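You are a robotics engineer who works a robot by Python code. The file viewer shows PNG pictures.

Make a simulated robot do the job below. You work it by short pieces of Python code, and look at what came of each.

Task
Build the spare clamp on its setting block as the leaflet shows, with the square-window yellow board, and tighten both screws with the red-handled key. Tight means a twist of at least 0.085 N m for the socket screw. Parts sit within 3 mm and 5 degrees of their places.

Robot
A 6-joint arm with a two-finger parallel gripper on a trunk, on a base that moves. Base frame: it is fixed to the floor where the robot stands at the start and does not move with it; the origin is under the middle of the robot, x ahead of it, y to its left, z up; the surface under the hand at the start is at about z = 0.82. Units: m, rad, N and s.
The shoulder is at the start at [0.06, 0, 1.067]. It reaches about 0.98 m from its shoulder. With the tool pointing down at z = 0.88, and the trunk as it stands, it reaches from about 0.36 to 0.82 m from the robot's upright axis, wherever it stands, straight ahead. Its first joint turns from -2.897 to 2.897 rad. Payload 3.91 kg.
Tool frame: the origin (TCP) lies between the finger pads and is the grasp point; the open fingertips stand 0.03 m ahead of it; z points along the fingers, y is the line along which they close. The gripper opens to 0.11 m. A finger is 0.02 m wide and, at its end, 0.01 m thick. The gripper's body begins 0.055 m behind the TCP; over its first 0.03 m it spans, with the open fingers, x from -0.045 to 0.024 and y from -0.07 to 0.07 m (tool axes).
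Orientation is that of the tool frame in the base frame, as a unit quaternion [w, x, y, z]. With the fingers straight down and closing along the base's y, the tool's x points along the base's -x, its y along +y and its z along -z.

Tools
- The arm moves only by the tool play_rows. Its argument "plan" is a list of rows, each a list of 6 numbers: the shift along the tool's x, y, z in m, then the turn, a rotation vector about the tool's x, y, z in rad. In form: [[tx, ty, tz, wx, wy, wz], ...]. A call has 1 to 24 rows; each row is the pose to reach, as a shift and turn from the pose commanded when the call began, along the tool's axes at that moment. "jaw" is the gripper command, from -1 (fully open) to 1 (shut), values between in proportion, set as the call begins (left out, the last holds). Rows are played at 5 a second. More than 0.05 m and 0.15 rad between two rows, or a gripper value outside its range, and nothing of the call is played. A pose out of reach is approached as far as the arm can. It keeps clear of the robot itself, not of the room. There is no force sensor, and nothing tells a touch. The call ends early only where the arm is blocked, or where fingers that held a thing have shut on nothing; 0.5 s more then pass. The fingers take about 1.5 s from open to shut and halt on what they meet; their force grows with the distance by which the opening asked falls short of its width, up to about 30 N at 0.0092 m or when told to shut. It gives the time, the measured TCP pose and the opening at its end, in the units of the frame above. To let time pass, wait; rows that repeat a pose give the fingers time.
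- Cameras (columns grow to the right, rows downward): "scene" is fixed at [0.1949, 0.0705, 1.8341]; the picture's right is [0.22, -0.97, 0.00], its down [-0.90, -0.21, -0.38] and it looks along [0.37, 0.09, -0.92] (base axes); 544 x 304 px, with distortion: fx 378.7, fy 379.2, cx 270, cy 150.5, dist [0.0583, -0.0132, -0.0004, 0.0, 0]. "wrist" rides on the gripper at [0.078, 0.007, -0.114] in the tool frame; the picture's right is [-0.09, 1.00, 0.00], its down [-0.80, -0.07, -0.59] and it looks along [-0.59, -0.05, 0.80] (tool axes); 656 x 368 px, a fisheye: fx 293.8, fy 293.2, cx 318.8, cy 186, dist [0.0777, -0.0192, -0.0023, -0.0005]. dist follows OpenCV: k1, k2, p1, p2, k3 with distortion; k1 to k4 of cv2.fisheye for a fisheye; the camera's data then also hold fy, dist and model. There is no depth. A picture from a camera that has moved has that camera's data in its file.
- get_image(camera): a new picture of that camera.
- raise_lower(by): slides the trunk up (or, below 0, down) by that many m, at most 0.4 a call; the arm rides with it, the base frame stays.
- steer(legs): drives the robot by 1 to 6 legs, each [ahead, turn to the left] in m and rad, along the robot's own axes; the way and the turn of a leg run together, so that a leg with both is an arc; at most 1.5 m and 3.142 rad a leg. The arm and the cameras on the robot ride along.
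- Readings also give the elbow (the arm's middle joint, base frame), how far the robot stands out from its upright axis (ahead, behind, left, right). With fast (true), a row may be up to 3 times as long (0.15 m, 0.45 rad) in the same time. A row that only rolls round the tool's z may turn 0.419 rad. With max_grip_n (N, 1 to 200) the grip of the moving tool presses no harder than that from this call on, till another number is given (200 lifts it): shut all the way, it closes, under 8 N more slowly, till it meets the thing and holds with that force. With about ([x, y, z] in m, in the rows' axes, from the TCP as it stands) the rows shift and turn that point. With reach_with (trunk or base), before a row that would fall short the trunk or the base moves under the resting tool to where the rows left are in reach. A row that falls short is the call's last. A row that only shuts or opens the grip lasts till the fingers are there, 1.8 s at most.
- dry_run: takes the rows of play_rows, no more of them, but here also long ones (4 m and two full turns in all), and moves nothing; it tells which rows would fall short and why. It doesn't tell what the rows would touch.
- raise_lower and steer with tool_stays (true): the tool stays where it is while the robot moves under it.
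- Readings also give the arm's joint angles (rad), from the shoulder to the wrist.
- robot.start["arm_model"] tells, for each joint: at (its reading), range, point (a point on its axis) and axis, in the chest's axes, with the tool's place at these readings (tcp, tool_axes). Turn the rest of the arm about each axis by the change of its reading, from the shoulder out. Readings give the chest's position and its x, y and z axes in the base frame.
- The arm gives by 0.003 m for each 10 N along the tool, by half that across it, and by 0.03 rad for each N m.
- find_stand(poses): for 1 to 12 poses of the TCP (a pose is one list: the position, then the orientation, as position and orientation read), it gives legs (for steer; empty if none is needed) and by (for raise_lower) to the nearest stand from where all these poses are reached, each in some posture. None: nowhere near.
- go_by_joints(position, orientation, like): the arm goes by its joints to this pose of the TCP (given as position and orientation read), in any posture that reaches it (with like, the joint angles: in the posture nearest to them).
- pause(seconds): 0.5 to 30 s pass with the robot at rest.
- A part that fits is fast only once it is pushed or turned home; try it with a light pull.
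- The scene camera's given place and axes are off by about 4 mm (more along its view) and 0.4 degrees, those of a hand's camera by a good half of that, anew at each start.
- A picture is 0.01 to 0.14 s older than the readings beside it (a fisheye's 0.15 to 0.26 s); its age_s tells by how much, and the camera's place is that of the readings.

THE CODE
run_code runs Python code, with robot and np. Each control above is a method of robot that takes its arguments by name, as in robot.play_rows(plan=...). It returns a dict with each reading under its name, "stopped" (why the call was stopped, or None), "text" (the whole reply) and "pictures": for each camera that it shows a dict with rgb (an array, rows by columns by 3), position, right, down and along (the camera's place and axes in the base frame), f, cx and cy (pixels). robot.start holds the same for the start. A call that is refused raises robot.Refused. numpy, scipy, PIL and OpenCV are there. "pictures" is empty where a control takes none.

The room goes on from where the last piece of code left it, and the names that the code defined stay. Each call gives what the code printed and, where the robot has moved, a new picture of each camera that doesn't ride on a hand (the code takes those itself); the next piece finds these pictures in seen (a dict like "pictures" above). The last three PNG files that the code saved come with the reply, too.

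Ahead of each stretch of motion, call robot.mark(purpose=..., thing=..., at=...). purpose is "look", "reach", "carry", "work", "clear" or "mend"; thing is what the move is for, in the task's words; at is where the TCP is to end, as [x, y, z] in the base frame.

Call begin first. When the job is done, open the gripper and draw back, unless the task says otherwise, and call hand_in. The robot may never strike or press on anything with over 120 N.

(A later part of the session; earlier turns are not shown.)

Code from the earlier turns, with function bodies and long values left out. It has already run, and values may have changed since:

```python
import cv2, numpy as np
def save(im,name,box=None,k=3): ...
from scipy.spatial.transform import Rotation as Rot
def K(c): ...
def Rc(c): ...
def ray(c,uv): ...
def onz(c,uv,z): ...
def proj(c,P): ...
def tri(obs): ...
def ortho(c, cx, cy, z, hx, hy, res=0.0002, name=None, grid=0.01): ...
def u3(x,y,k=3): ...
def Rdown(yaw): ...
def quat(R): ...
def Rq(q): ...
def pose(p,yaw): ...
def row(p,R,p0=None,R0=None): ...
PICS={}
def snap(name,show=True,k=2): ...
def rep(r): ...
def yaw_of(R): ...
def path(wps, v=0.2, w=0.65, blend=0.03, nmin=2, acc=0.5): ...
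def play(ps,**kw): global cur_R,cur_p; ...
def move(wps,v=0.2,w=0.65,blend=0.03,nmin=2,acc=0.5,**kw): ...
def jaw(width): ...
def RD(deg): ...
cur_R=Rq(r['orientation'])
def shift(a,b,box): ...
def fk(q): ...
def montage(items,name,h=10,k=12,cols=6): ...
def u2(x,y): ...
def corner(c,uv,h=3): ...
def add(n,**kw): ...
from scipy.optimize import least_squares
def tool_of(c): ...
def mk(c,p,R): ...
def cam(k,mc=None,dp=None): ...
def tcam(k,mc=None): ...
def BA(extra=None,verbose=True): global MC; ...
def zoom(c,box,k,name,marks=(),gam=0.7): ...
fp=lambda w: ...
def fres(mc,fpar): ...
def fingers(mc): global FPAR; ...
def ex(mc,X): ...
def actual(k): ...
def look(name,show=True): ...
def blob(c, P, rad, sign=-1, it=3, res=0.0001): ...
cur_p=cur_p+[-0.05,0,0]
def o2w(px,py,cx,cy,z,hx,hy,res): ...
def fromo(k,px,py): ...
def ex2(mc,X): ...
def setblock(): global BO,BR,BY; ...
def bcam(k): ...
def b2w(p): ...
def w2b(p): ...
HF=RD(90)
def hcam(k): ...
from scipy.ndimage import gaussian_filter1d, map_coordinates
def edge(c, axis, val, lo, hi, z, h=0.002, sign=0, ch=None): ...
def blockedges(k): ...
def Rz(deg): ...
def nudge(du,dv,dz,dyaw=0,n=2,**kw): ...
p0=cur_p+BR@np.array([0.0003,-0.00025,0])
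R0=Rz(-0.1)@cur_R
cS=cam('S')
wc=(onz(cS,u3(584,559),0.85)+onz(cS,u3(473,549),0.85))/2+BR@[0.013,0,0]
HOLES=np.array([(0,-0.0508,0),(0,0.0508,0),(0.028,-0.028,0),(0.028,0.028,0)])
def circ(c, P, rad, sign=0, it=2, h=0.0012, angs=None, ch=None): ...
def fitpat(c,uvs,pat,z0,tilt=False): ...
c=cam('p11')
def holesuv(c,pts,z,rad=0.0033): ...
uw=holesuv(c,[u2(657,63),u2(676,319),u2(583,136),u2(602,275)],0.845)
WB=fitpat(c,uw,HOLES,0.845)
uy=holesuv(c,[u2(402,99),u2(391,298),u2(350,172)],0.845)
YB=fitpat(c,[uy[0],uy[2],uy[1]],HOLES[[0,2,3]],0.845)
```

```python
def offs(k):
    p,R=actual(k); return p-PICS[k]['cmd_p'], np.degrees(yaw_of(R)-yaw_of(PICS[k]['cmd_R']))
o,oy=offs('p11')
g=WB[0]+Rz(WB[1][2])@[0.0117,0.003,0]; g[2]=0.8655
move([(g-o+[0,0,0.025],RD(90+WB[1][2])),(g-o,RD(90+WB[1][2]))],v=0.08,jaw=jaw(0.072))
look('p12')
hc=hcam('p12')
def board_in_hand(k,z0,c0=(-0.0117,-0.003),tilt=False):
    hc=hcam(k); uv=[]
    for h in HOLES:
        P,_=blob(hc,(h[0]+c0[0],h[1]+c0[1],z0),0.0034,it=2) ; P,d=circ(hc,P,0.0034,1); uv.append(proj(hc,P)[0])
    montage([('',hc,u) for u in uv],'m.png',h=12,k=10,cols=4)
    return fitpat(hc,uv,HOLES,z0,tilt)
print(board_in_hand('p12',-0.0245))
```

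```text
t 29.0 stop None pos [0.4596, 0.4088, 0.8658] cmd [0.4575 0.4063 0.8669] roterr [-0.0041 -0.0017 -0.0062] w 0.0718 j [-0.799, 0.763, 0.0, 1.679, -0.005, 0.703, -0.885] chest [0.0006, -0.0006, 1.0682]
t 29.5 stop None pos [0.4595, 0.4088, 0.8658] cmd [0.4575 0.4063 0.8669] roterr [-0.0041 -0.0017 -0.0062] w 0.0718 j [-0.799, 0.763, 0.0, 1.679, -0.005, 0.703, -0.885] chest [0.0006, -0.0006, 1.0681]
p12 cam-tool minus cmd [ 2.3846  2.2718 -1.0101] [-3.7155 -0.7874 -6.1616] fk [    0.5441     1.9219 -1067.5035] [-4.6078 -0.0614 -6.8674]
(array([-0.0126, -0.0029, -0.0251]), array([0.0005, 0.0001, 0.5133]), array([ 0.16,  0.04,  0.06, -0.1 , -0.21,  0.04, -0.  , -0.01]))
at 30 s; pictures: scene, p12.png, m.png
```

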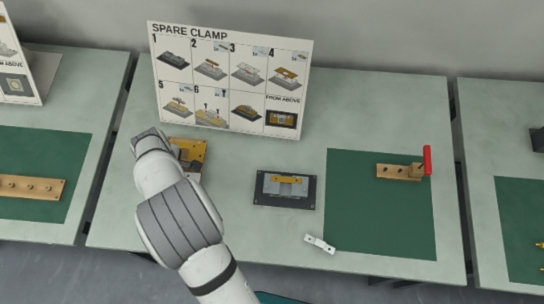

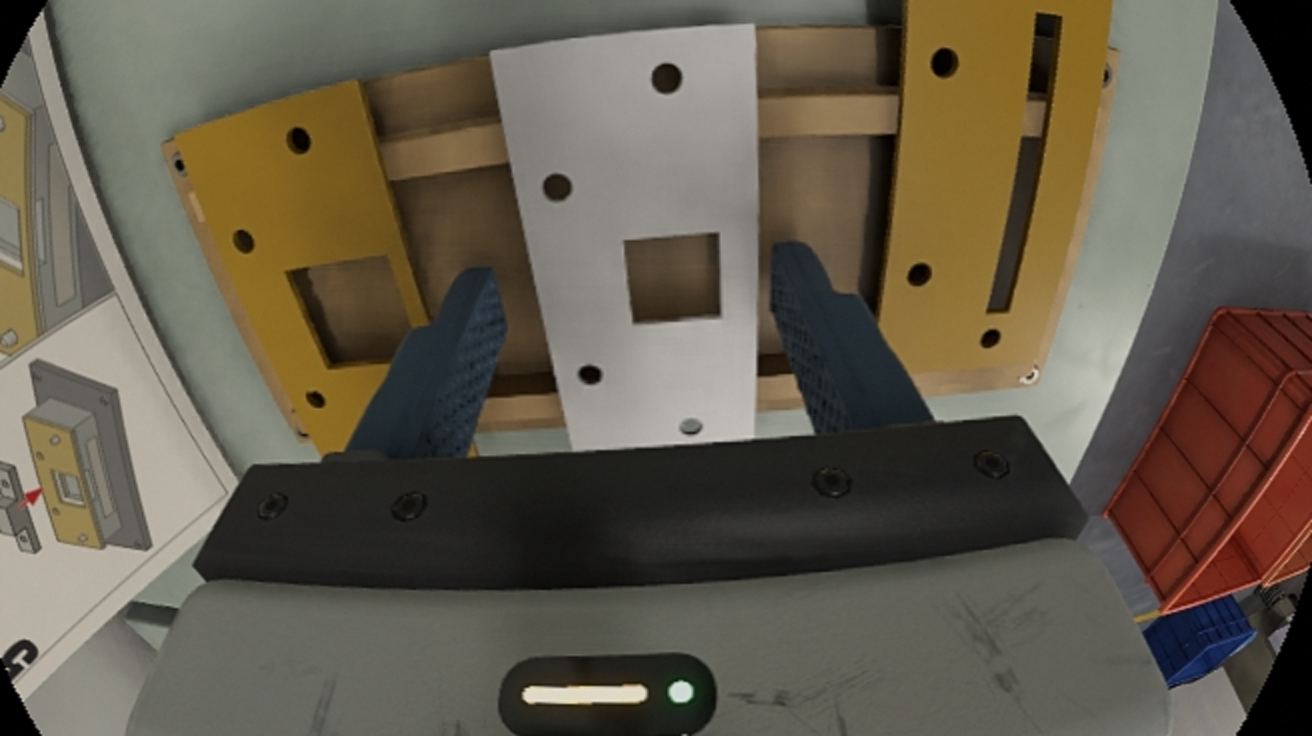

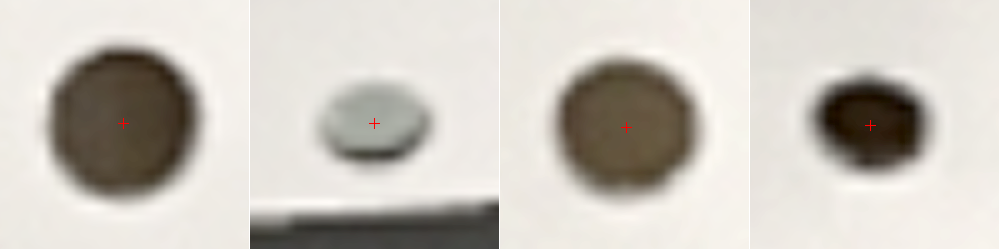

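```python
nudge(-0.8,0,-1.0,0.4,jaw=jaw(0.064))
play([(cur_p,cur_R)],jaw=1,max_grip_n=15)
robot.mark(purpose='carry',thing='white board',at=[float(v) for v in b2w((0.0117,0.003,0.882))])
tg=b2w((0.0117,0.003,0.905))-[0.002,-0.0005,0]
move([(cur_p+[0,0,0.055],cur_R),(tg+[0,0,0.017],RD(90+BY+0.1)),(tg,RD(90+BY+0.1))],v=0.16,blend=0.03)
look('p13')
WH=board_in_hand('p13',-0.024,tilt=True); print(WH)
p,R=actual('p13'); print(w2b(p),np.degrees(yaw_of(R))-90-BY)
ortho(bcam('p13'),0.012,0,0.8681,0.06,0.08,0.0001,'o.png',0.005);
```

```text
t 30.1 stop None pos [0.4598, 0.4089, 0.8652] cmd [0.4567 0.4062 0.8659] roterr [-0.0013 -0.0015 -0.0076] w 0.0653 j [-0.799, 0.764, 0.0, 1.679, -0.005, 0.702, -0.892] chest [0.0006, -0.0006, 1.0681]
t 30.9 stop None pos [0.4593, 0.4088, 0.865] cmd [0.4567 0.4062 0.8659] roterr [-0.0043  0.0011 -0.0076] w 0.0573 j [-0.799, 0.764, 0.0, 1.679, -0.005, 0.7, -0.89] chest [0.0006, -0.0006, 1.0681]
t 34.4 stop None pos [0.5041, 0.1148, 0.9034] cmd [0.5049 0.1115 0.905 ] roterr [-0.0043  0.0011 -0.0081] w 0.0574 j [-0.253, 0.503, 0.0, 2.059, -0.009, 0.581, -1.433] chest [0.0007, -0.0006, 1.0682]
t 34.9 stop None pos [0.5041, 0.1149, 0.9036] cmd [0.5049 0.1115 0.905 ] roterr [-0.0043  0.0011 -0.0081] w 0.0574 j [-0.253, 0.503, 0.0, 2.059, -0.009, 0.581, -1.435] chest [0.0006, -0.0007, 1.0681]
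p13 cam-tool minus cmd [1.4081 3.369  0.0683] [-4.2713  0.1776 -8.146 ] fk [    0.5816     2.6486 -1066.4752] [-5.068  -0.0554 -6.6486]
(array([-0.009 , -0.0029, -0.0238]), array([ 0.5707, -0.1385, -0.0474]), array([ 0.04,  0.11,  0.  , -0.03, -0.11, -0.15,  0.08,  0.07]))
[0.0116 0.0069 0.9051] -0.3666431659345184
at 35 s; pictures: scene, p13.png, m.png, o.png
```

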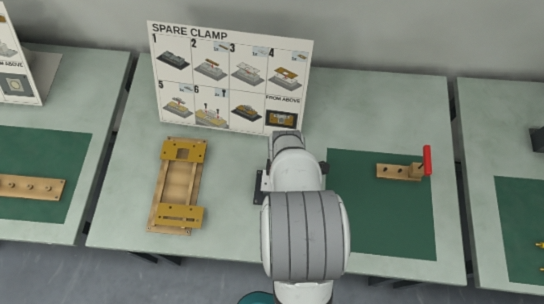

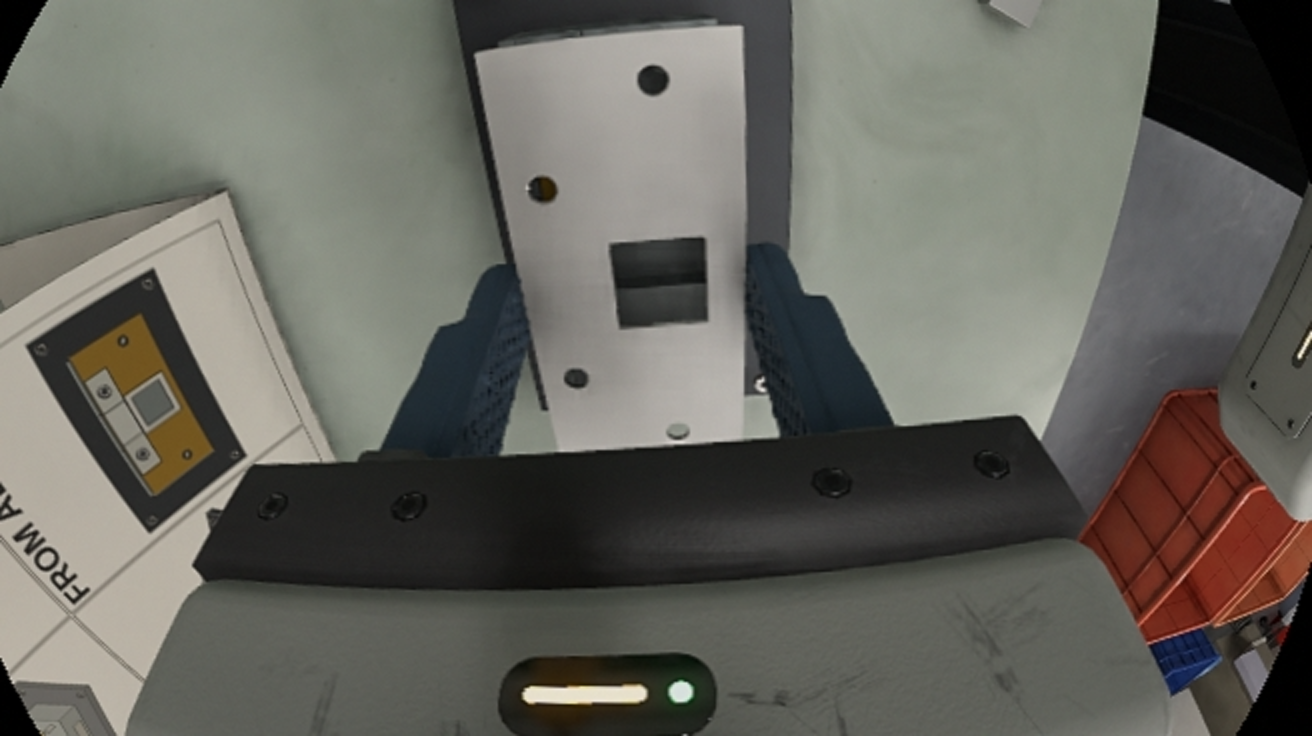

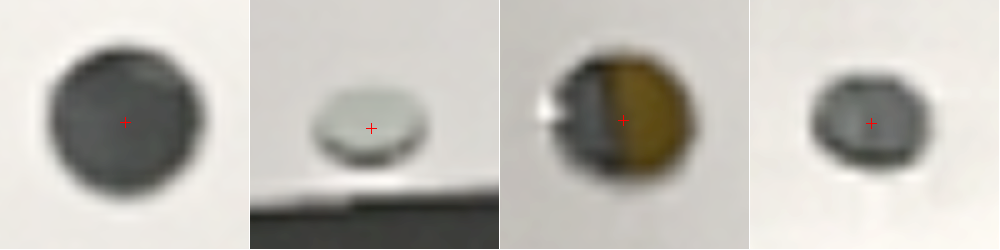

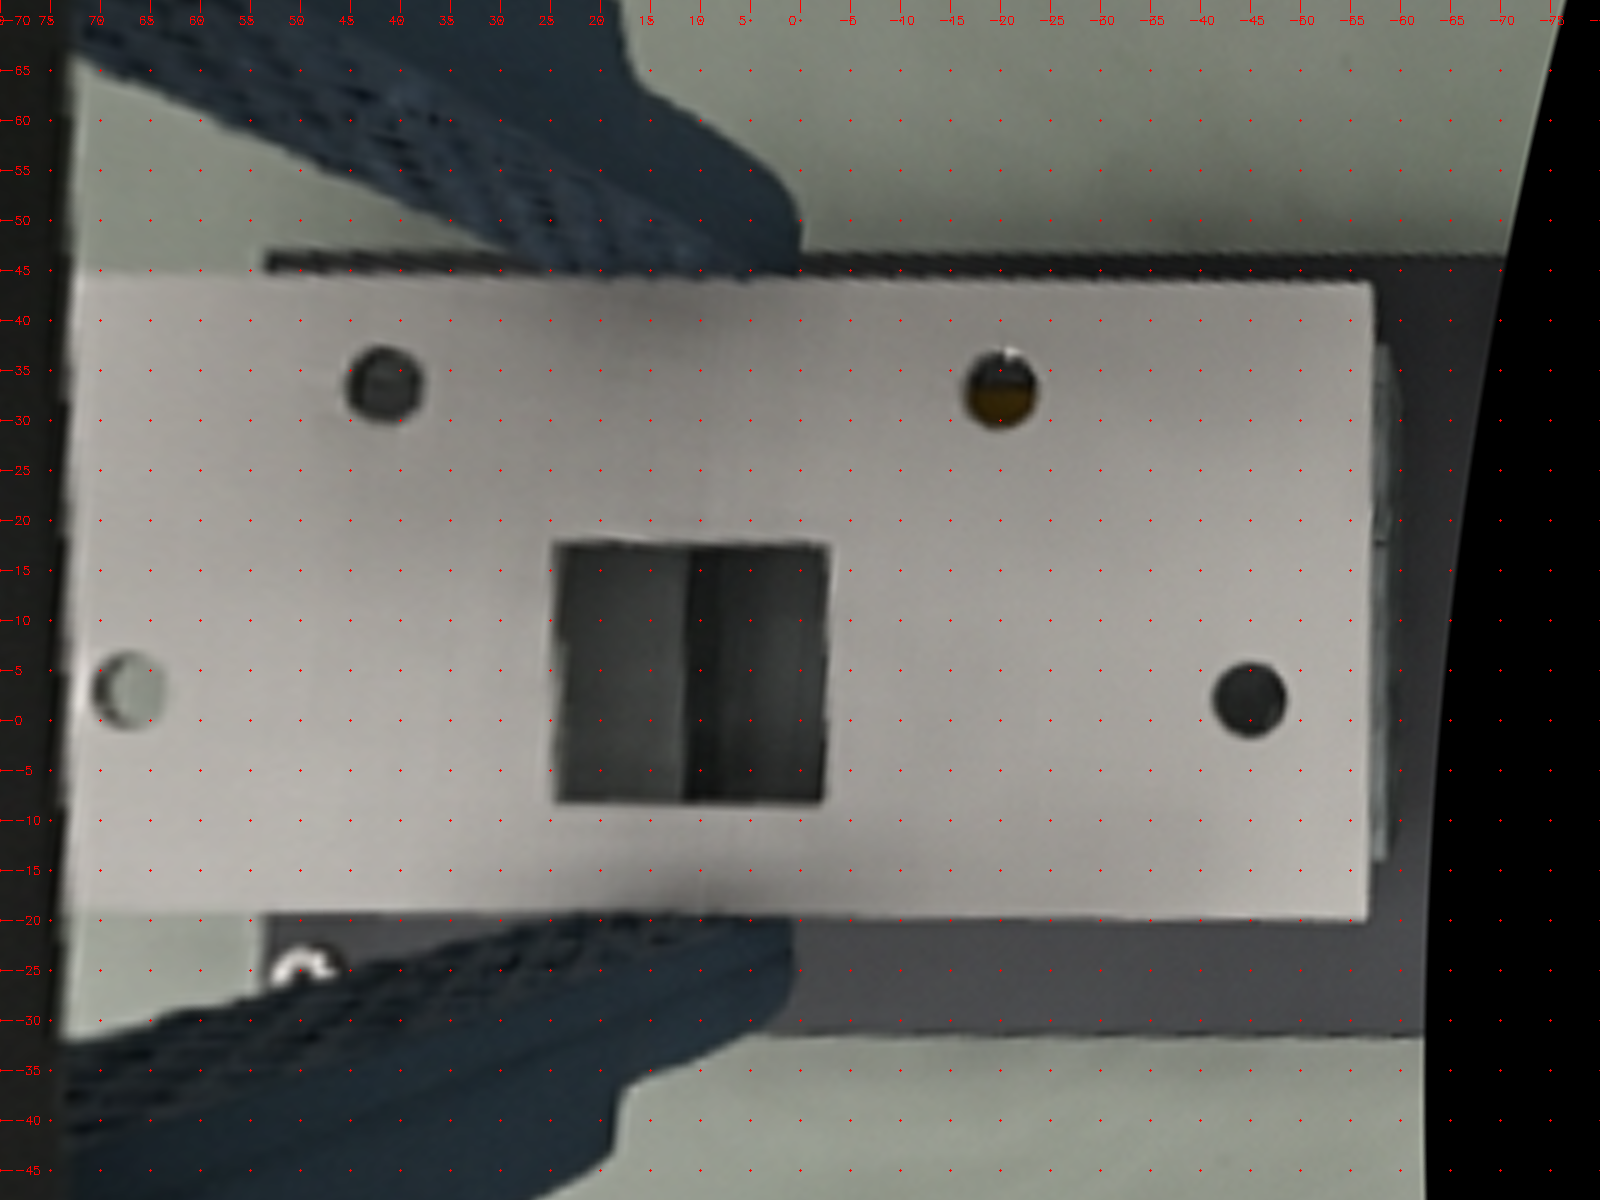

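```python
def plate(k):
    c=bcam(k); z=0.8285
    print(k,'back',[edge(c,0,0.0545,a,b,z,0.003,1) for a,b in ((-0.065,-0.045),(-0.04,-0.02),(-0.015,0.005),(0.068,0.08))],'front',[edge(c,0,-0.0415,a,b,z,0.003,-1) for a,b in ((-0.055,-0.04),(-0.035,-0.02),(-0.015,0.005))],'far',edge(c,1,0.0835,-0.034,-0.027,z,0.003,1),'end',edge(c,1,-0.0595,-0.012,0.015,0.856,0.0012,sign=1),'chan',edge(c,1,0.016,-0.006,0.015,0.856,sign=1))
for k in ('p6','p7','p8','p9','p10','p13'): plate(k)
ortho(bcam('p13'),0.012,-0.05,0.856,0.035,0.02,0.00006,'o.png',0.005);
```

```text
p6 back [np.float64(54.0), np.float64(56.15), np.float64(51.9), np.float64(53.4)] front [np.float64(-40.55), np.float64(-40.55), np.float64(-40.6)] far 80.85 end -59.3 chan 16.7
p7 back [np.float64(56.65), np.float64(52.65), np.float64(51.75), np.float64(53.55)] front [np.float64(-39.8), np.float64(-39.75), np.float64(-39.6)] far 83.55 end -60.1 chan 15.6
p8 back [np.float64(57.3), np.float64(57.35), np.float64(57.35), np.float64(55.05)] front [np.float64(-41.35), np.float64(-41.25), np.float64(-41.2)] far 84.85 end -58.8 chan 16.95
p9 back [np.float64(57.4), np.float64(57.35), np.float64(57.45), np.float64(53.6)] front [np.float64(-41.15), np.float64(-41.1), np.float64(-41.05)] far 81.65 end -59.8 chan 15.85
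p10 back [np.float64(56.3), np.float64(52.5), np.float64(51.85), np.float64(52.8)] front [np.float64(-40.45), np.float64(-40.5), np.float64(-40.3)] far 85.6 end -60.7 chan 17.5
p13 back [np.float64(53.25), np.float64(53.4), np.float64(53.45), np.float64(53.9)] front [np.float64(-41.3), np.float64(-41.25), np.float64(-41.3)] far 86.15 end -58.45 chan 17.75
at 35 s; pictures: o.png
```

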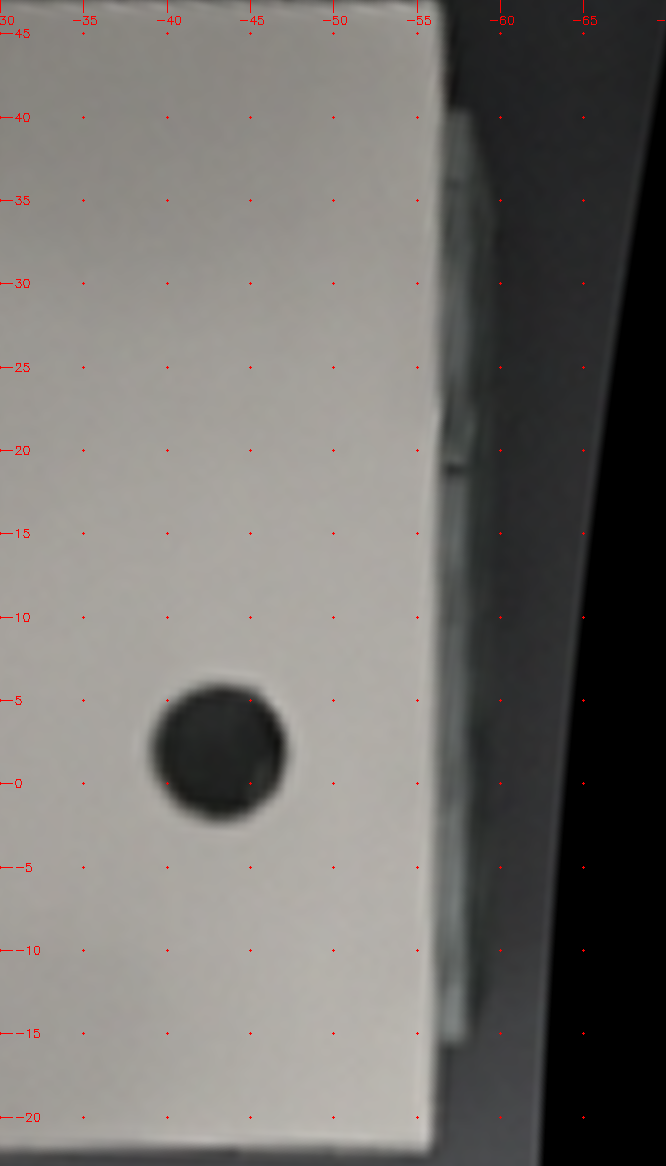

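```python
nudge(-3.1,-2.9,-7.5,0.3,n=3)
look('p14',False); plate('p14')
def held(k,H):
    p,R=actual(k); q=w2b(p+R@HF.T@H[0]); print('held origin in block frame',q*1000,'yaw',np.degrees(yaw_of(R))-90-BY+H[1][2]); return q
held('p14',WH)
ortho(bcam('p14'),0.012,0,0.8681,0.04,0.07,0.0001,'o.png',0.005);
hc=bcam('p14'); montage([('',hc,proj(hc,(0,s*0.0508,0.8681))[0]) for s in (-1,1)],'m.png',h=12,k=20,cols=2)
```

```text
t 35.8 stop None pos [0.5042, 0.1087, 0.8974] cmd [0.5022 0.1082 0.8975] roterr [-0.0028 -0.0002 -0.0048] w 0.0574 j [-0.246, 0.513, 0.0, 2.072, -0.009, 0.559, -1.45] chest [0.0006, -0.0007, 1.0681]
t 36.3 stop None pos [0.5041, 0.1088, 0.8974] cmd [0.5022 0.1082 0.8975] roterr [-0.0043  0.0011 -0.0077] w 0.0574 j [-0.246, 0.513, 0.0, 2.072, -0.009, 0.559, -1.449] chest [0.0006, -0.0006, 1.0681]
p14 cam-tool minus cmd [1.8658 2.628  0.0744] [-4.1823 -0.0911 -4.7535] fk [    0.5696     1.9586 -1066.5634] [-5.1537  0.995  -4.7783]
p14 back [np.float64(51.75), np.float64(51.85), np.float64(51.9), np.float64(52.7)] front [np.float64(-41.1), np.float64(-41.05), np.float64(-40.95)] far 86.1 end -60.4 chan 17.5
held origin in block frame [ -0.1504   0.2087 873.7626] yaw 0.08028478274762095
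at 36 s; pictures: scene, o.png, m.png
```

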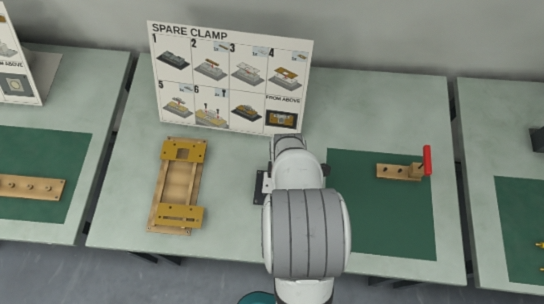

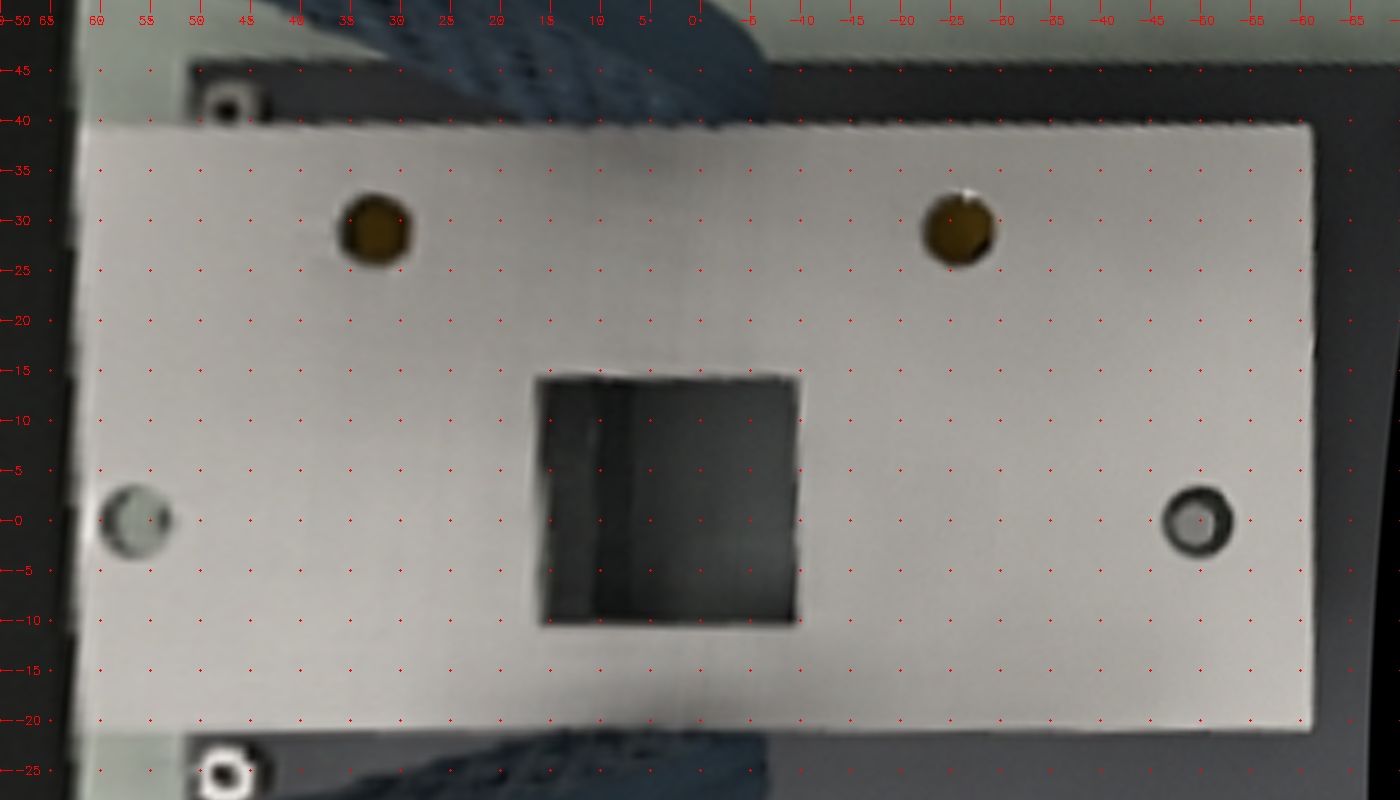

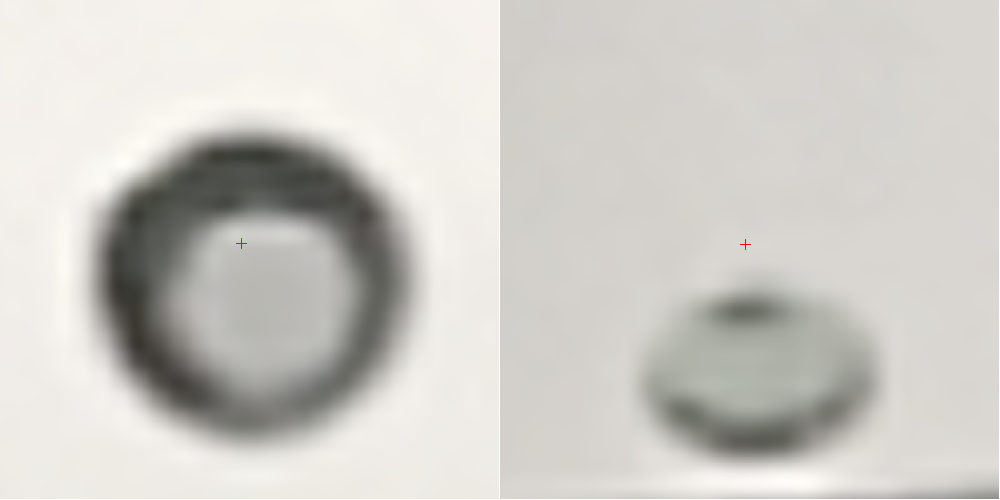

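```python
p0=cur_p+BR@np.array([-0.0002,0.0008,0]); R0=cur_R
play([(p0-[0,0,d],R0) for d in (0.0005,0.002,0.004,0.006,0.008)])
look('p15',False); held('p15',WH); print(board_in_hand('p15',-0.024,(-0.009,-0.003),tilt=True))
ortho(bcam('p15'),0.012,0,0.8681,0.04,0.07,0.0001,'o.png',0.005);
```

```text
t 37.7 stop None pos [0.5036, 0.1102, 0.8886] cmd [0.5019 0.109  0.8895] roterr [-0.0043  0.0011 -0.0077] w 0.0573 j [-0.246, 0.529, 0.0, 2.075, -0.005, 0.539, -1.45] chest [0.0008, -0.0005, 1.0681]
t 38.2 stop None pos [0.5036, 0.1102, 0.8886] cmd [0.5019 0.109  0.8895] roterr [-0.0043  0.0011 -0.0077] w 0.0573 j [-0.248, 0.529, 0.0, 2.075, -0.005, 0.538, -1.45] chest [0.0006, -0.0005, 1.0681]
p15 cam-tool minus cmd [ 1.6498  0.7794 -0.541 ] [-3.1344  0.7965 -4.5368] fk [    0.5645     2.5215 -1066.5465] [-2.5237 -0.394  -5.1223]
held origin in block frame [ -0.8203  -0.7709 865.1505] yaw 0.09274936437855773
(array([-0.009 , -0.0028, -0.0231]), array([ 0.187 ,  1.0123, -0.0897]), array([ 0.04,  0.15,  0.02, -0.05, -0.13, -0.2 ,  0.07,  0.11]))
at 38 s; pictures: scene, m.png, o.png
```

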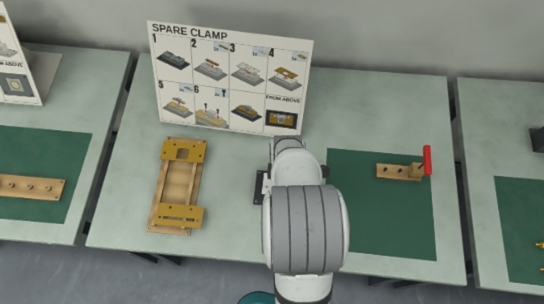

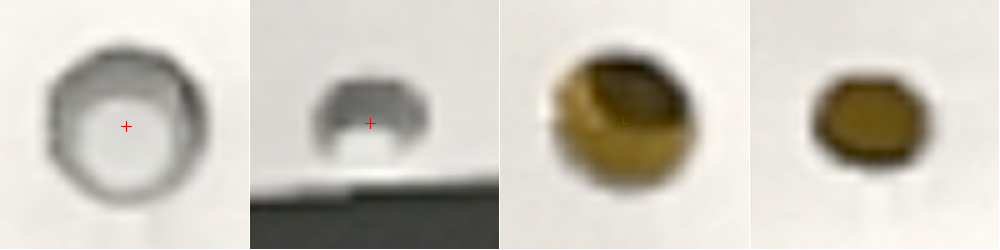

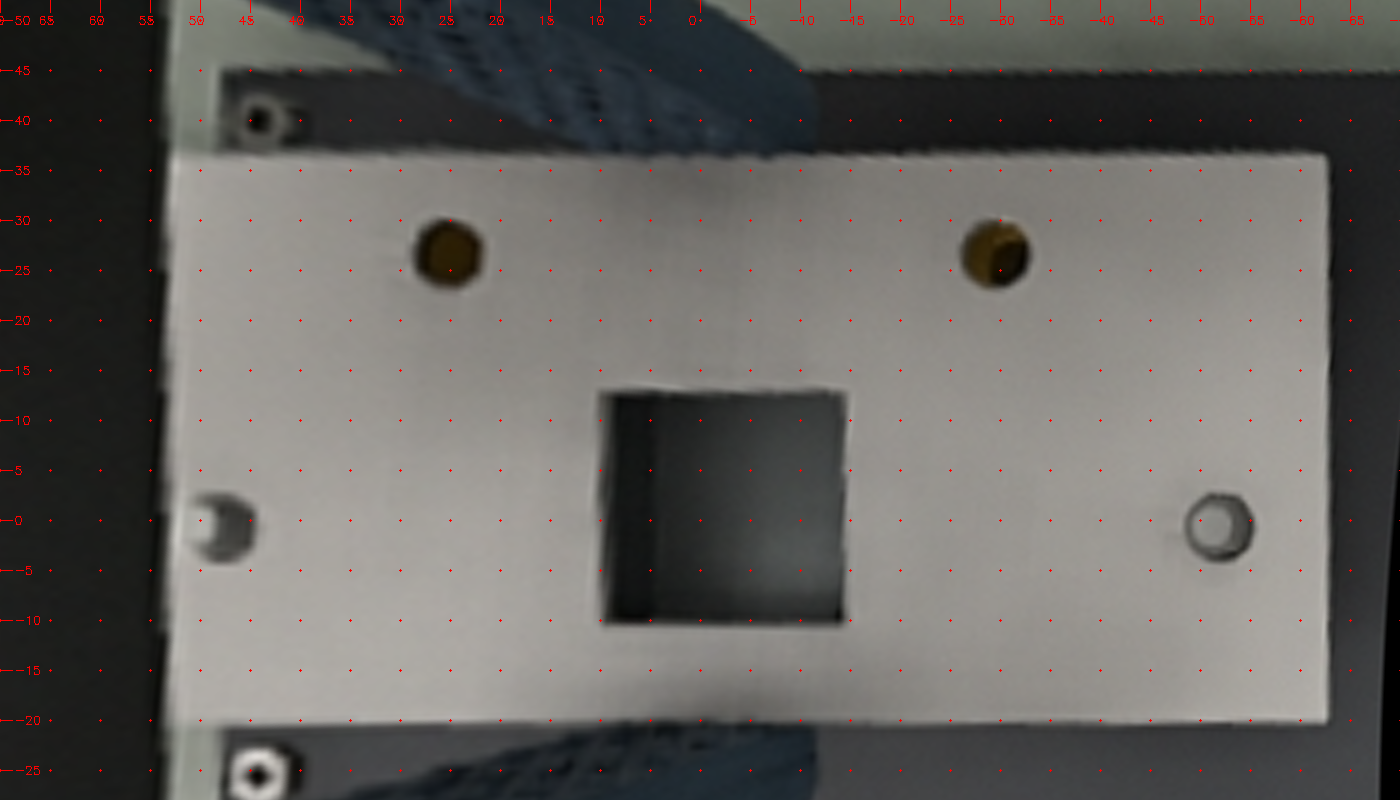

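```python
p0=cur_p.copy()
play([(p0-[0,0,d],R0) for d in (0.002,0.0045,0.006,0.0068)])
robot.mark(purpose='clear',thing='white board',at=[0.503,0.115,0.93])
play([(cur_p,cur_R)],jaw=jaw(0.072))
move([(cur_p+[0,0,0.025],cur_R),(cur_p+[0.001,0.004,0.05],cur_R)],v=0.12)
look('p16',False); plate('p16')
ortho(bcam('p16'),0.012,0,0.858,0.04,0.07,0.0001,'o.png',0.005);
g=YB[0]+Rz(YB[1][2])@[0.009,0.003,0]; g[2]=0.866
robot.mark(purpose='reach',thing='square-window yellow board',at=[float(v) for v in g])
o=np.array([0.0015,0.0028,-0.001])
move([(g-o+[0,0,0.06],RD(90+YB[1][2]+0.3)),(g-o+[0,0,0.02],RD(90+YB[1][2]+0.3))],v=0.18)
look('p17')
print(board_in_hand('p17',-0.0445,(-0.009,-0.003)))
```

```text
t 39.0 stop None pos [0.5031, 0.1114, 0.8828] cmd [0.5019 0.109  0.8827] roterr [-0.0015  0.0013 -0.0077] w 0.0573 j [-0.246, 0.541, 0.0, 2.075, -0.003, 0.525, -1.454] chest [0.0006, -0.0003, 1.0681]
t 39.8 stop None pos [0.5024, 0.1105, 0.8823] cmd [0.5019 0.109  0.8827] roterr [-0.0015  0.0013 -0.0077] w 0.0725 j [-0.246, 0.543, 0.0, 2.077, -0.003, 0.522, -1.454] chest [0.0006, -0.0007, 1.0681]
t 41.1 stop None pos [0.5038, 0.1152, 0.9318] cmd [0.5029 0.113  0.9327] roterr [-0.0015  0.0013 -0.0077] w 0.0725 j [-0.255, 0.443, 0.0, 2.058, -0.003, 0.642, -1.445] chest [0.0006, -0.0007, 1.0681]
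t 41.6 stop None pos [0.5039, 0.1152, 0.9316] cmd [0.5029 0.113  0.9327] roterr [-0.0015  0.0013 -0.0077] w 0.0725 j [-0.255, 0.443, 0.0, 2.058, -0.003, 0.642, -1.445] chest [0.0006, -0.0006, 1.0681]
p16 cam-tool minus cmd [1.012  1.3029 0.1383] [-2.0736 -0.052  -5.3746] fk [   -0.8628     1.8795 -1066.4076] [-2.028   0.7559 -4.9996]
p16 back [np.float64(52.2), np.float64(53.55), np.float64(51.75), np.float64(53.25)] front [np.float64(-40.7), np.float64(-40.6), np.float64(-40.5)] far 85.5 end -59.45 chan 14.3
t 44.7 stop None pos [0.5459, 0.4201, 0.8866] cmd [0.5429 0.4179 0.887 ] roterr [-0.0015  0.0013 -0.0018] w 0.0725 j [-0.714, 0.871, 0.0, 1.382, -0.002, 0.892, -0.988] chest [0.0006, -0.0006, 1.0682]
t 45.2 stop None pos [0.5456, 0.4183, 0.8856] cmd [0.5429 0.4179 0.887 ] roterr [-0.0015  0.0013 -0.0018] w 0.0725 j [-0.712, 0.873, 0.0, 1.382, -0.002, 0.89, -0.988] chest [0.0006, -0.0006, 1.0681]
p17 cam-tool minus cmd [ 4.5447  0.4838 -0.787 ] [-2.3867 -0.3205  1.2755] fk [    2.2684     0.4871 -1068.3107] [-3.3106  1.4615 -0.2672]
(array([-0.01  , -0.0024, -0.0442]), array([-0.0001, -0.0002, -0.2599]), array([ 0.04,  0.25,  0.15,  0.04, -0.16, -0.28, -0.01, -0.01]))
at 45 s; pictures: scene, o.png, p17.png, m.png
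```

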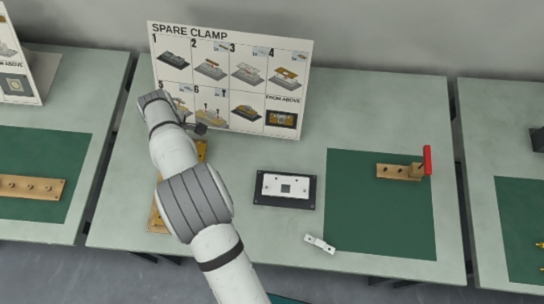

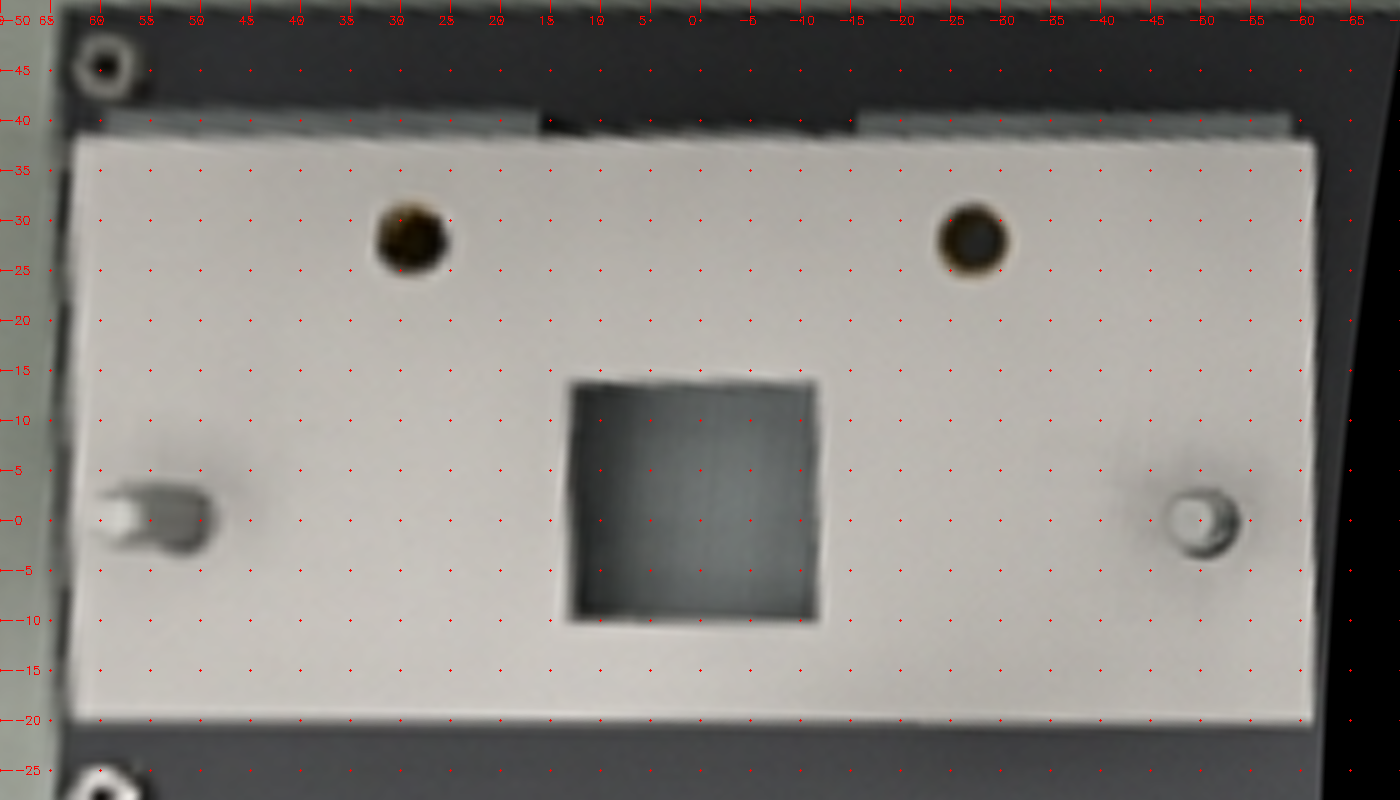

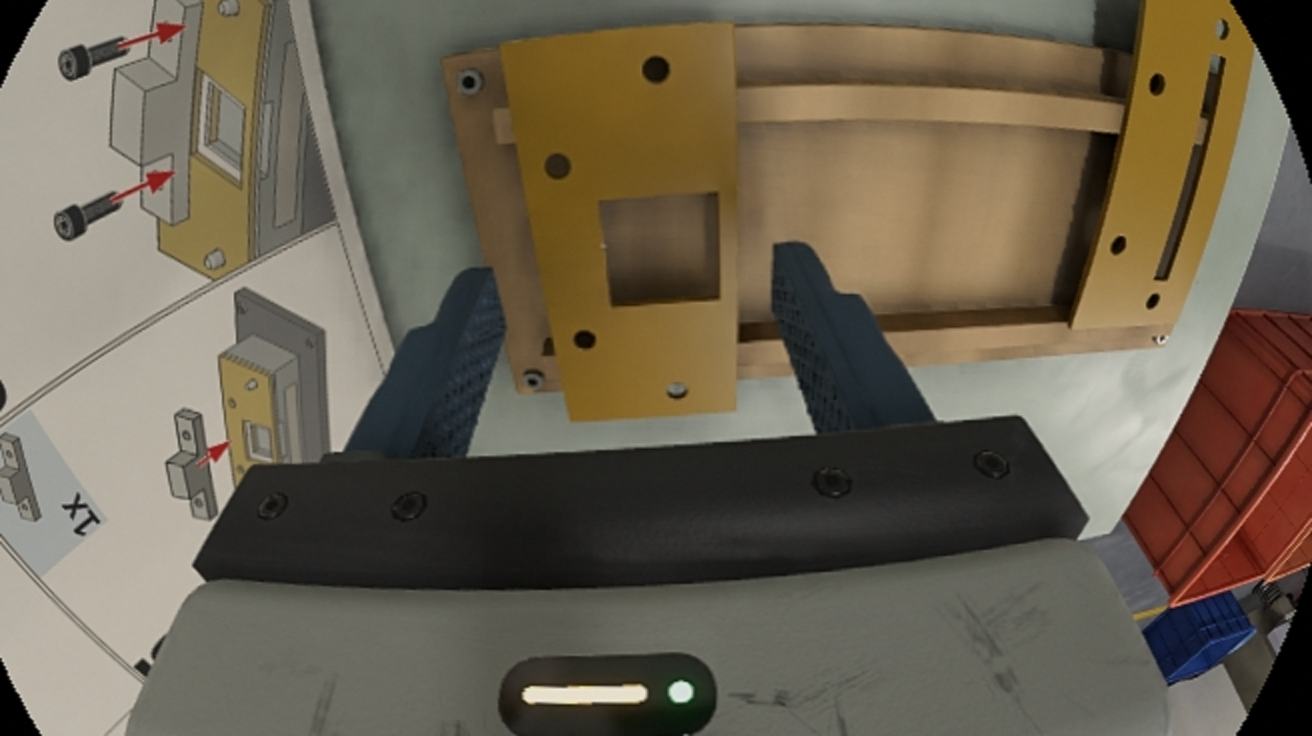

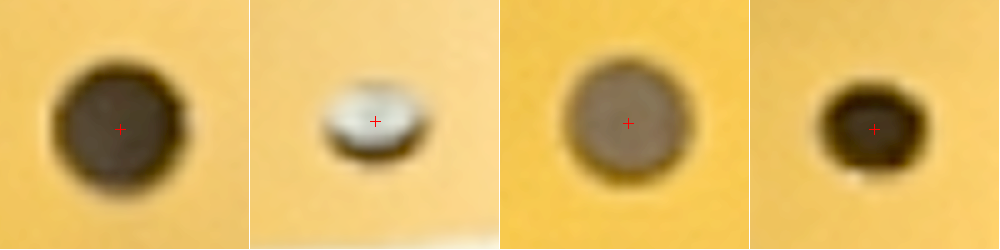

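```python
move([(cur_p+BR@[-0.0008,0.0006,-0.0197],Rz(-0.2)@cur_R)],v=0.06,jaw=jaw(0.067))
play([(cur_p,cur_R)],jaw=1,max_grip_n=15)
robot.mark(purpose='carry',thing='square-window yellow board',at=[0.5035,0.1105,0.886])
tg=np.array([0.5019,0.1085,0.900]); Rt=PICS['p14']['cmd_R']
move([(cur_p+[0,0,0.055],cur_R),(tg+[0,0,0.022],Rt),(tg,Rt)],v=0.16,blend=0.03)
look('p18',False); plate('p18')
YH=board_in_hand('p18',-0.0245,(-0.009,-0.003),tilt=True); print(YH); held('p18',YH)
ortho(bcam('p18'),0.012,0,0.8681,0.04,0.07,0.0001,'o.png',0.005);
```

```text
t 46.2 stop None pos [0.5438, 0.4194, 0.8659] cmd [0.542  0.4184 0.8673] roterr [-0.0002  0.0028 -0.0026] w 0.067 j [-0.714, 0.901, 0.0, 1.386, -0.002, 0.859, -0.977] chest [0.0006, -0.0006, 1.0682]
t 47.4 stop None pos [0.5442, 0.4194, 0.8663] cmd [0.542  0.4184 0.8673] roterr [-0.0015  0.0013 -0.0026] w 0.0572 j [-0.714, 0.901, 0.0, 1.382, -0.002, 0.862, -0.979] chest [0.0006, -0.0006, 1.0681]
t 50.9 stop None pos [0.5027, 0.1088, 0.8983] cmd [0.5019 0.1085 0.9   ] roterr [-0.0002  0.0028 -0.0048] w 0.0572 j [-0.241, 0.506, 0.0, 2.075, 0.0, 0.56, -1.461] chest [0.0005, -0.0006, 1.0682]
t 51.4 stop None pos [0.502, 0.109, 0.9] cmd [0.5019 0.1085 0.9   ] roterr [-0.0002  0.0028 -0.0048] w 0.0572 j [-0.243, 0.508, 0.0, 2.075, 0.0, 0.56, -1.459] chest [0.0006, -0.0007, 1.0681]
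p18 cam-tool minus cmd [ 1.4976  1.2544 -0.6437] [-0.5889  0.6141 -5.3174] fk [    0.0919     1.087  -1067.4685] [-0.2827  1.2169 -5.4139]
p18 back [np.float64(54.75), np.float64(51.65), np.float64(51.7), np.float64(54.0)] front [np.float64(-40.85), np.float64(-40.65), np.float64(-40.65)] far 82.4 end -58.45 chan 14.35
(array([-0.0089, -0.0028, -0.0254]), array([ 0.1486, -0.9562,  0.0935]), array([ 0.02,  0.07,  0.05, -0.02, -0.04, -0.08, -0.02,  0.03]))
held origin in block frame [ -0.8398  -0.6318 873.9417] yaw 0.1888181577331226
at 51 s; pictures: scene, m.png, o.png
```

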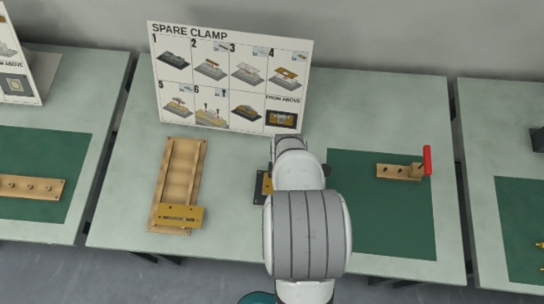

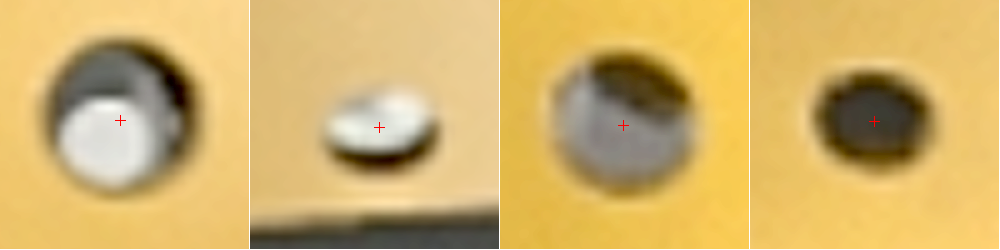

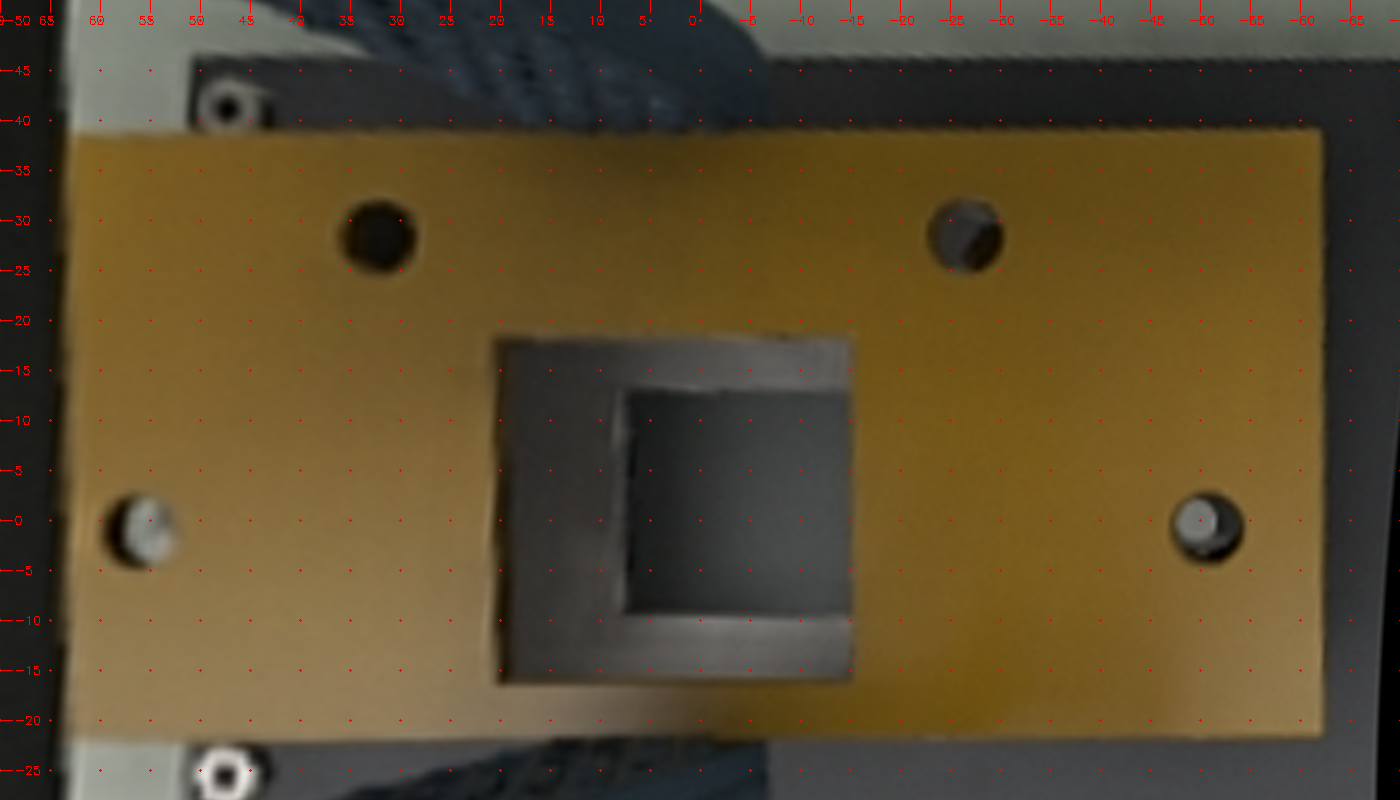

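```python
p0=cur_p+BR@np.array([0.0007,0.0017,0]); R0=Rz(-0.1)@cur_R
play([(p0-[0,0,d],R0) for d in (0.0,0.001,0.003,0.0055,0.008)])
look('p19',False); held('p19',YH); print(board_in_hand('p19',-0.025,(-0.009,-0.003),tilt=True))
ortho(bcam('p19'),0.012,0,0.8681,0.04,0.07,0.0001,'o.png',0.005);
```

```text
t 52.7 stop None pos [0.5031, 0.1116, 0.8904] cmd [0.5024 0.1103 0.892 ] roterr [-0.0002  0.0028 -0.0031] w 0.0572 j [-0.248, 0.527, 0.0, 2.075, 0.0, 0.543, -1.454] chest [0.0006, -0.0006, 1.0681]
t 53.2 stop None pos [0.5032, 0.1114, 0.8906] cmd [0.5024 0.1103 0.892 ] roterr [-0.0002  0.0028 -0.0031] w 0.0572 j [-0.246, 0.525, 0.0, 2.073, 0.0, 0.543, -1.456] chest [0.0006, -0.0006, 1.0681]
p19 cam-tool minus cmd [ 1.0724  0.4375 -2.0353] [-1.7941  1.2299 -2.5422] fk [    0.8128     1.0187 -1066.7746] [ 0.2034 -0.723  -3.6704]
held origin in block frame [ -0.6834   0.2755 864.5602] yaw 0.24788210511327569
(array([-0.009 , -0.0032, -0.0234]), array([-0.2235,  1.4969, -0.0734]), array([ 0.02,  0.12,  0.11, -0.05, -0.05, -0.14, -0.08,  0.07]))
at 53 s; pictures: scene, m.png, o.png
```

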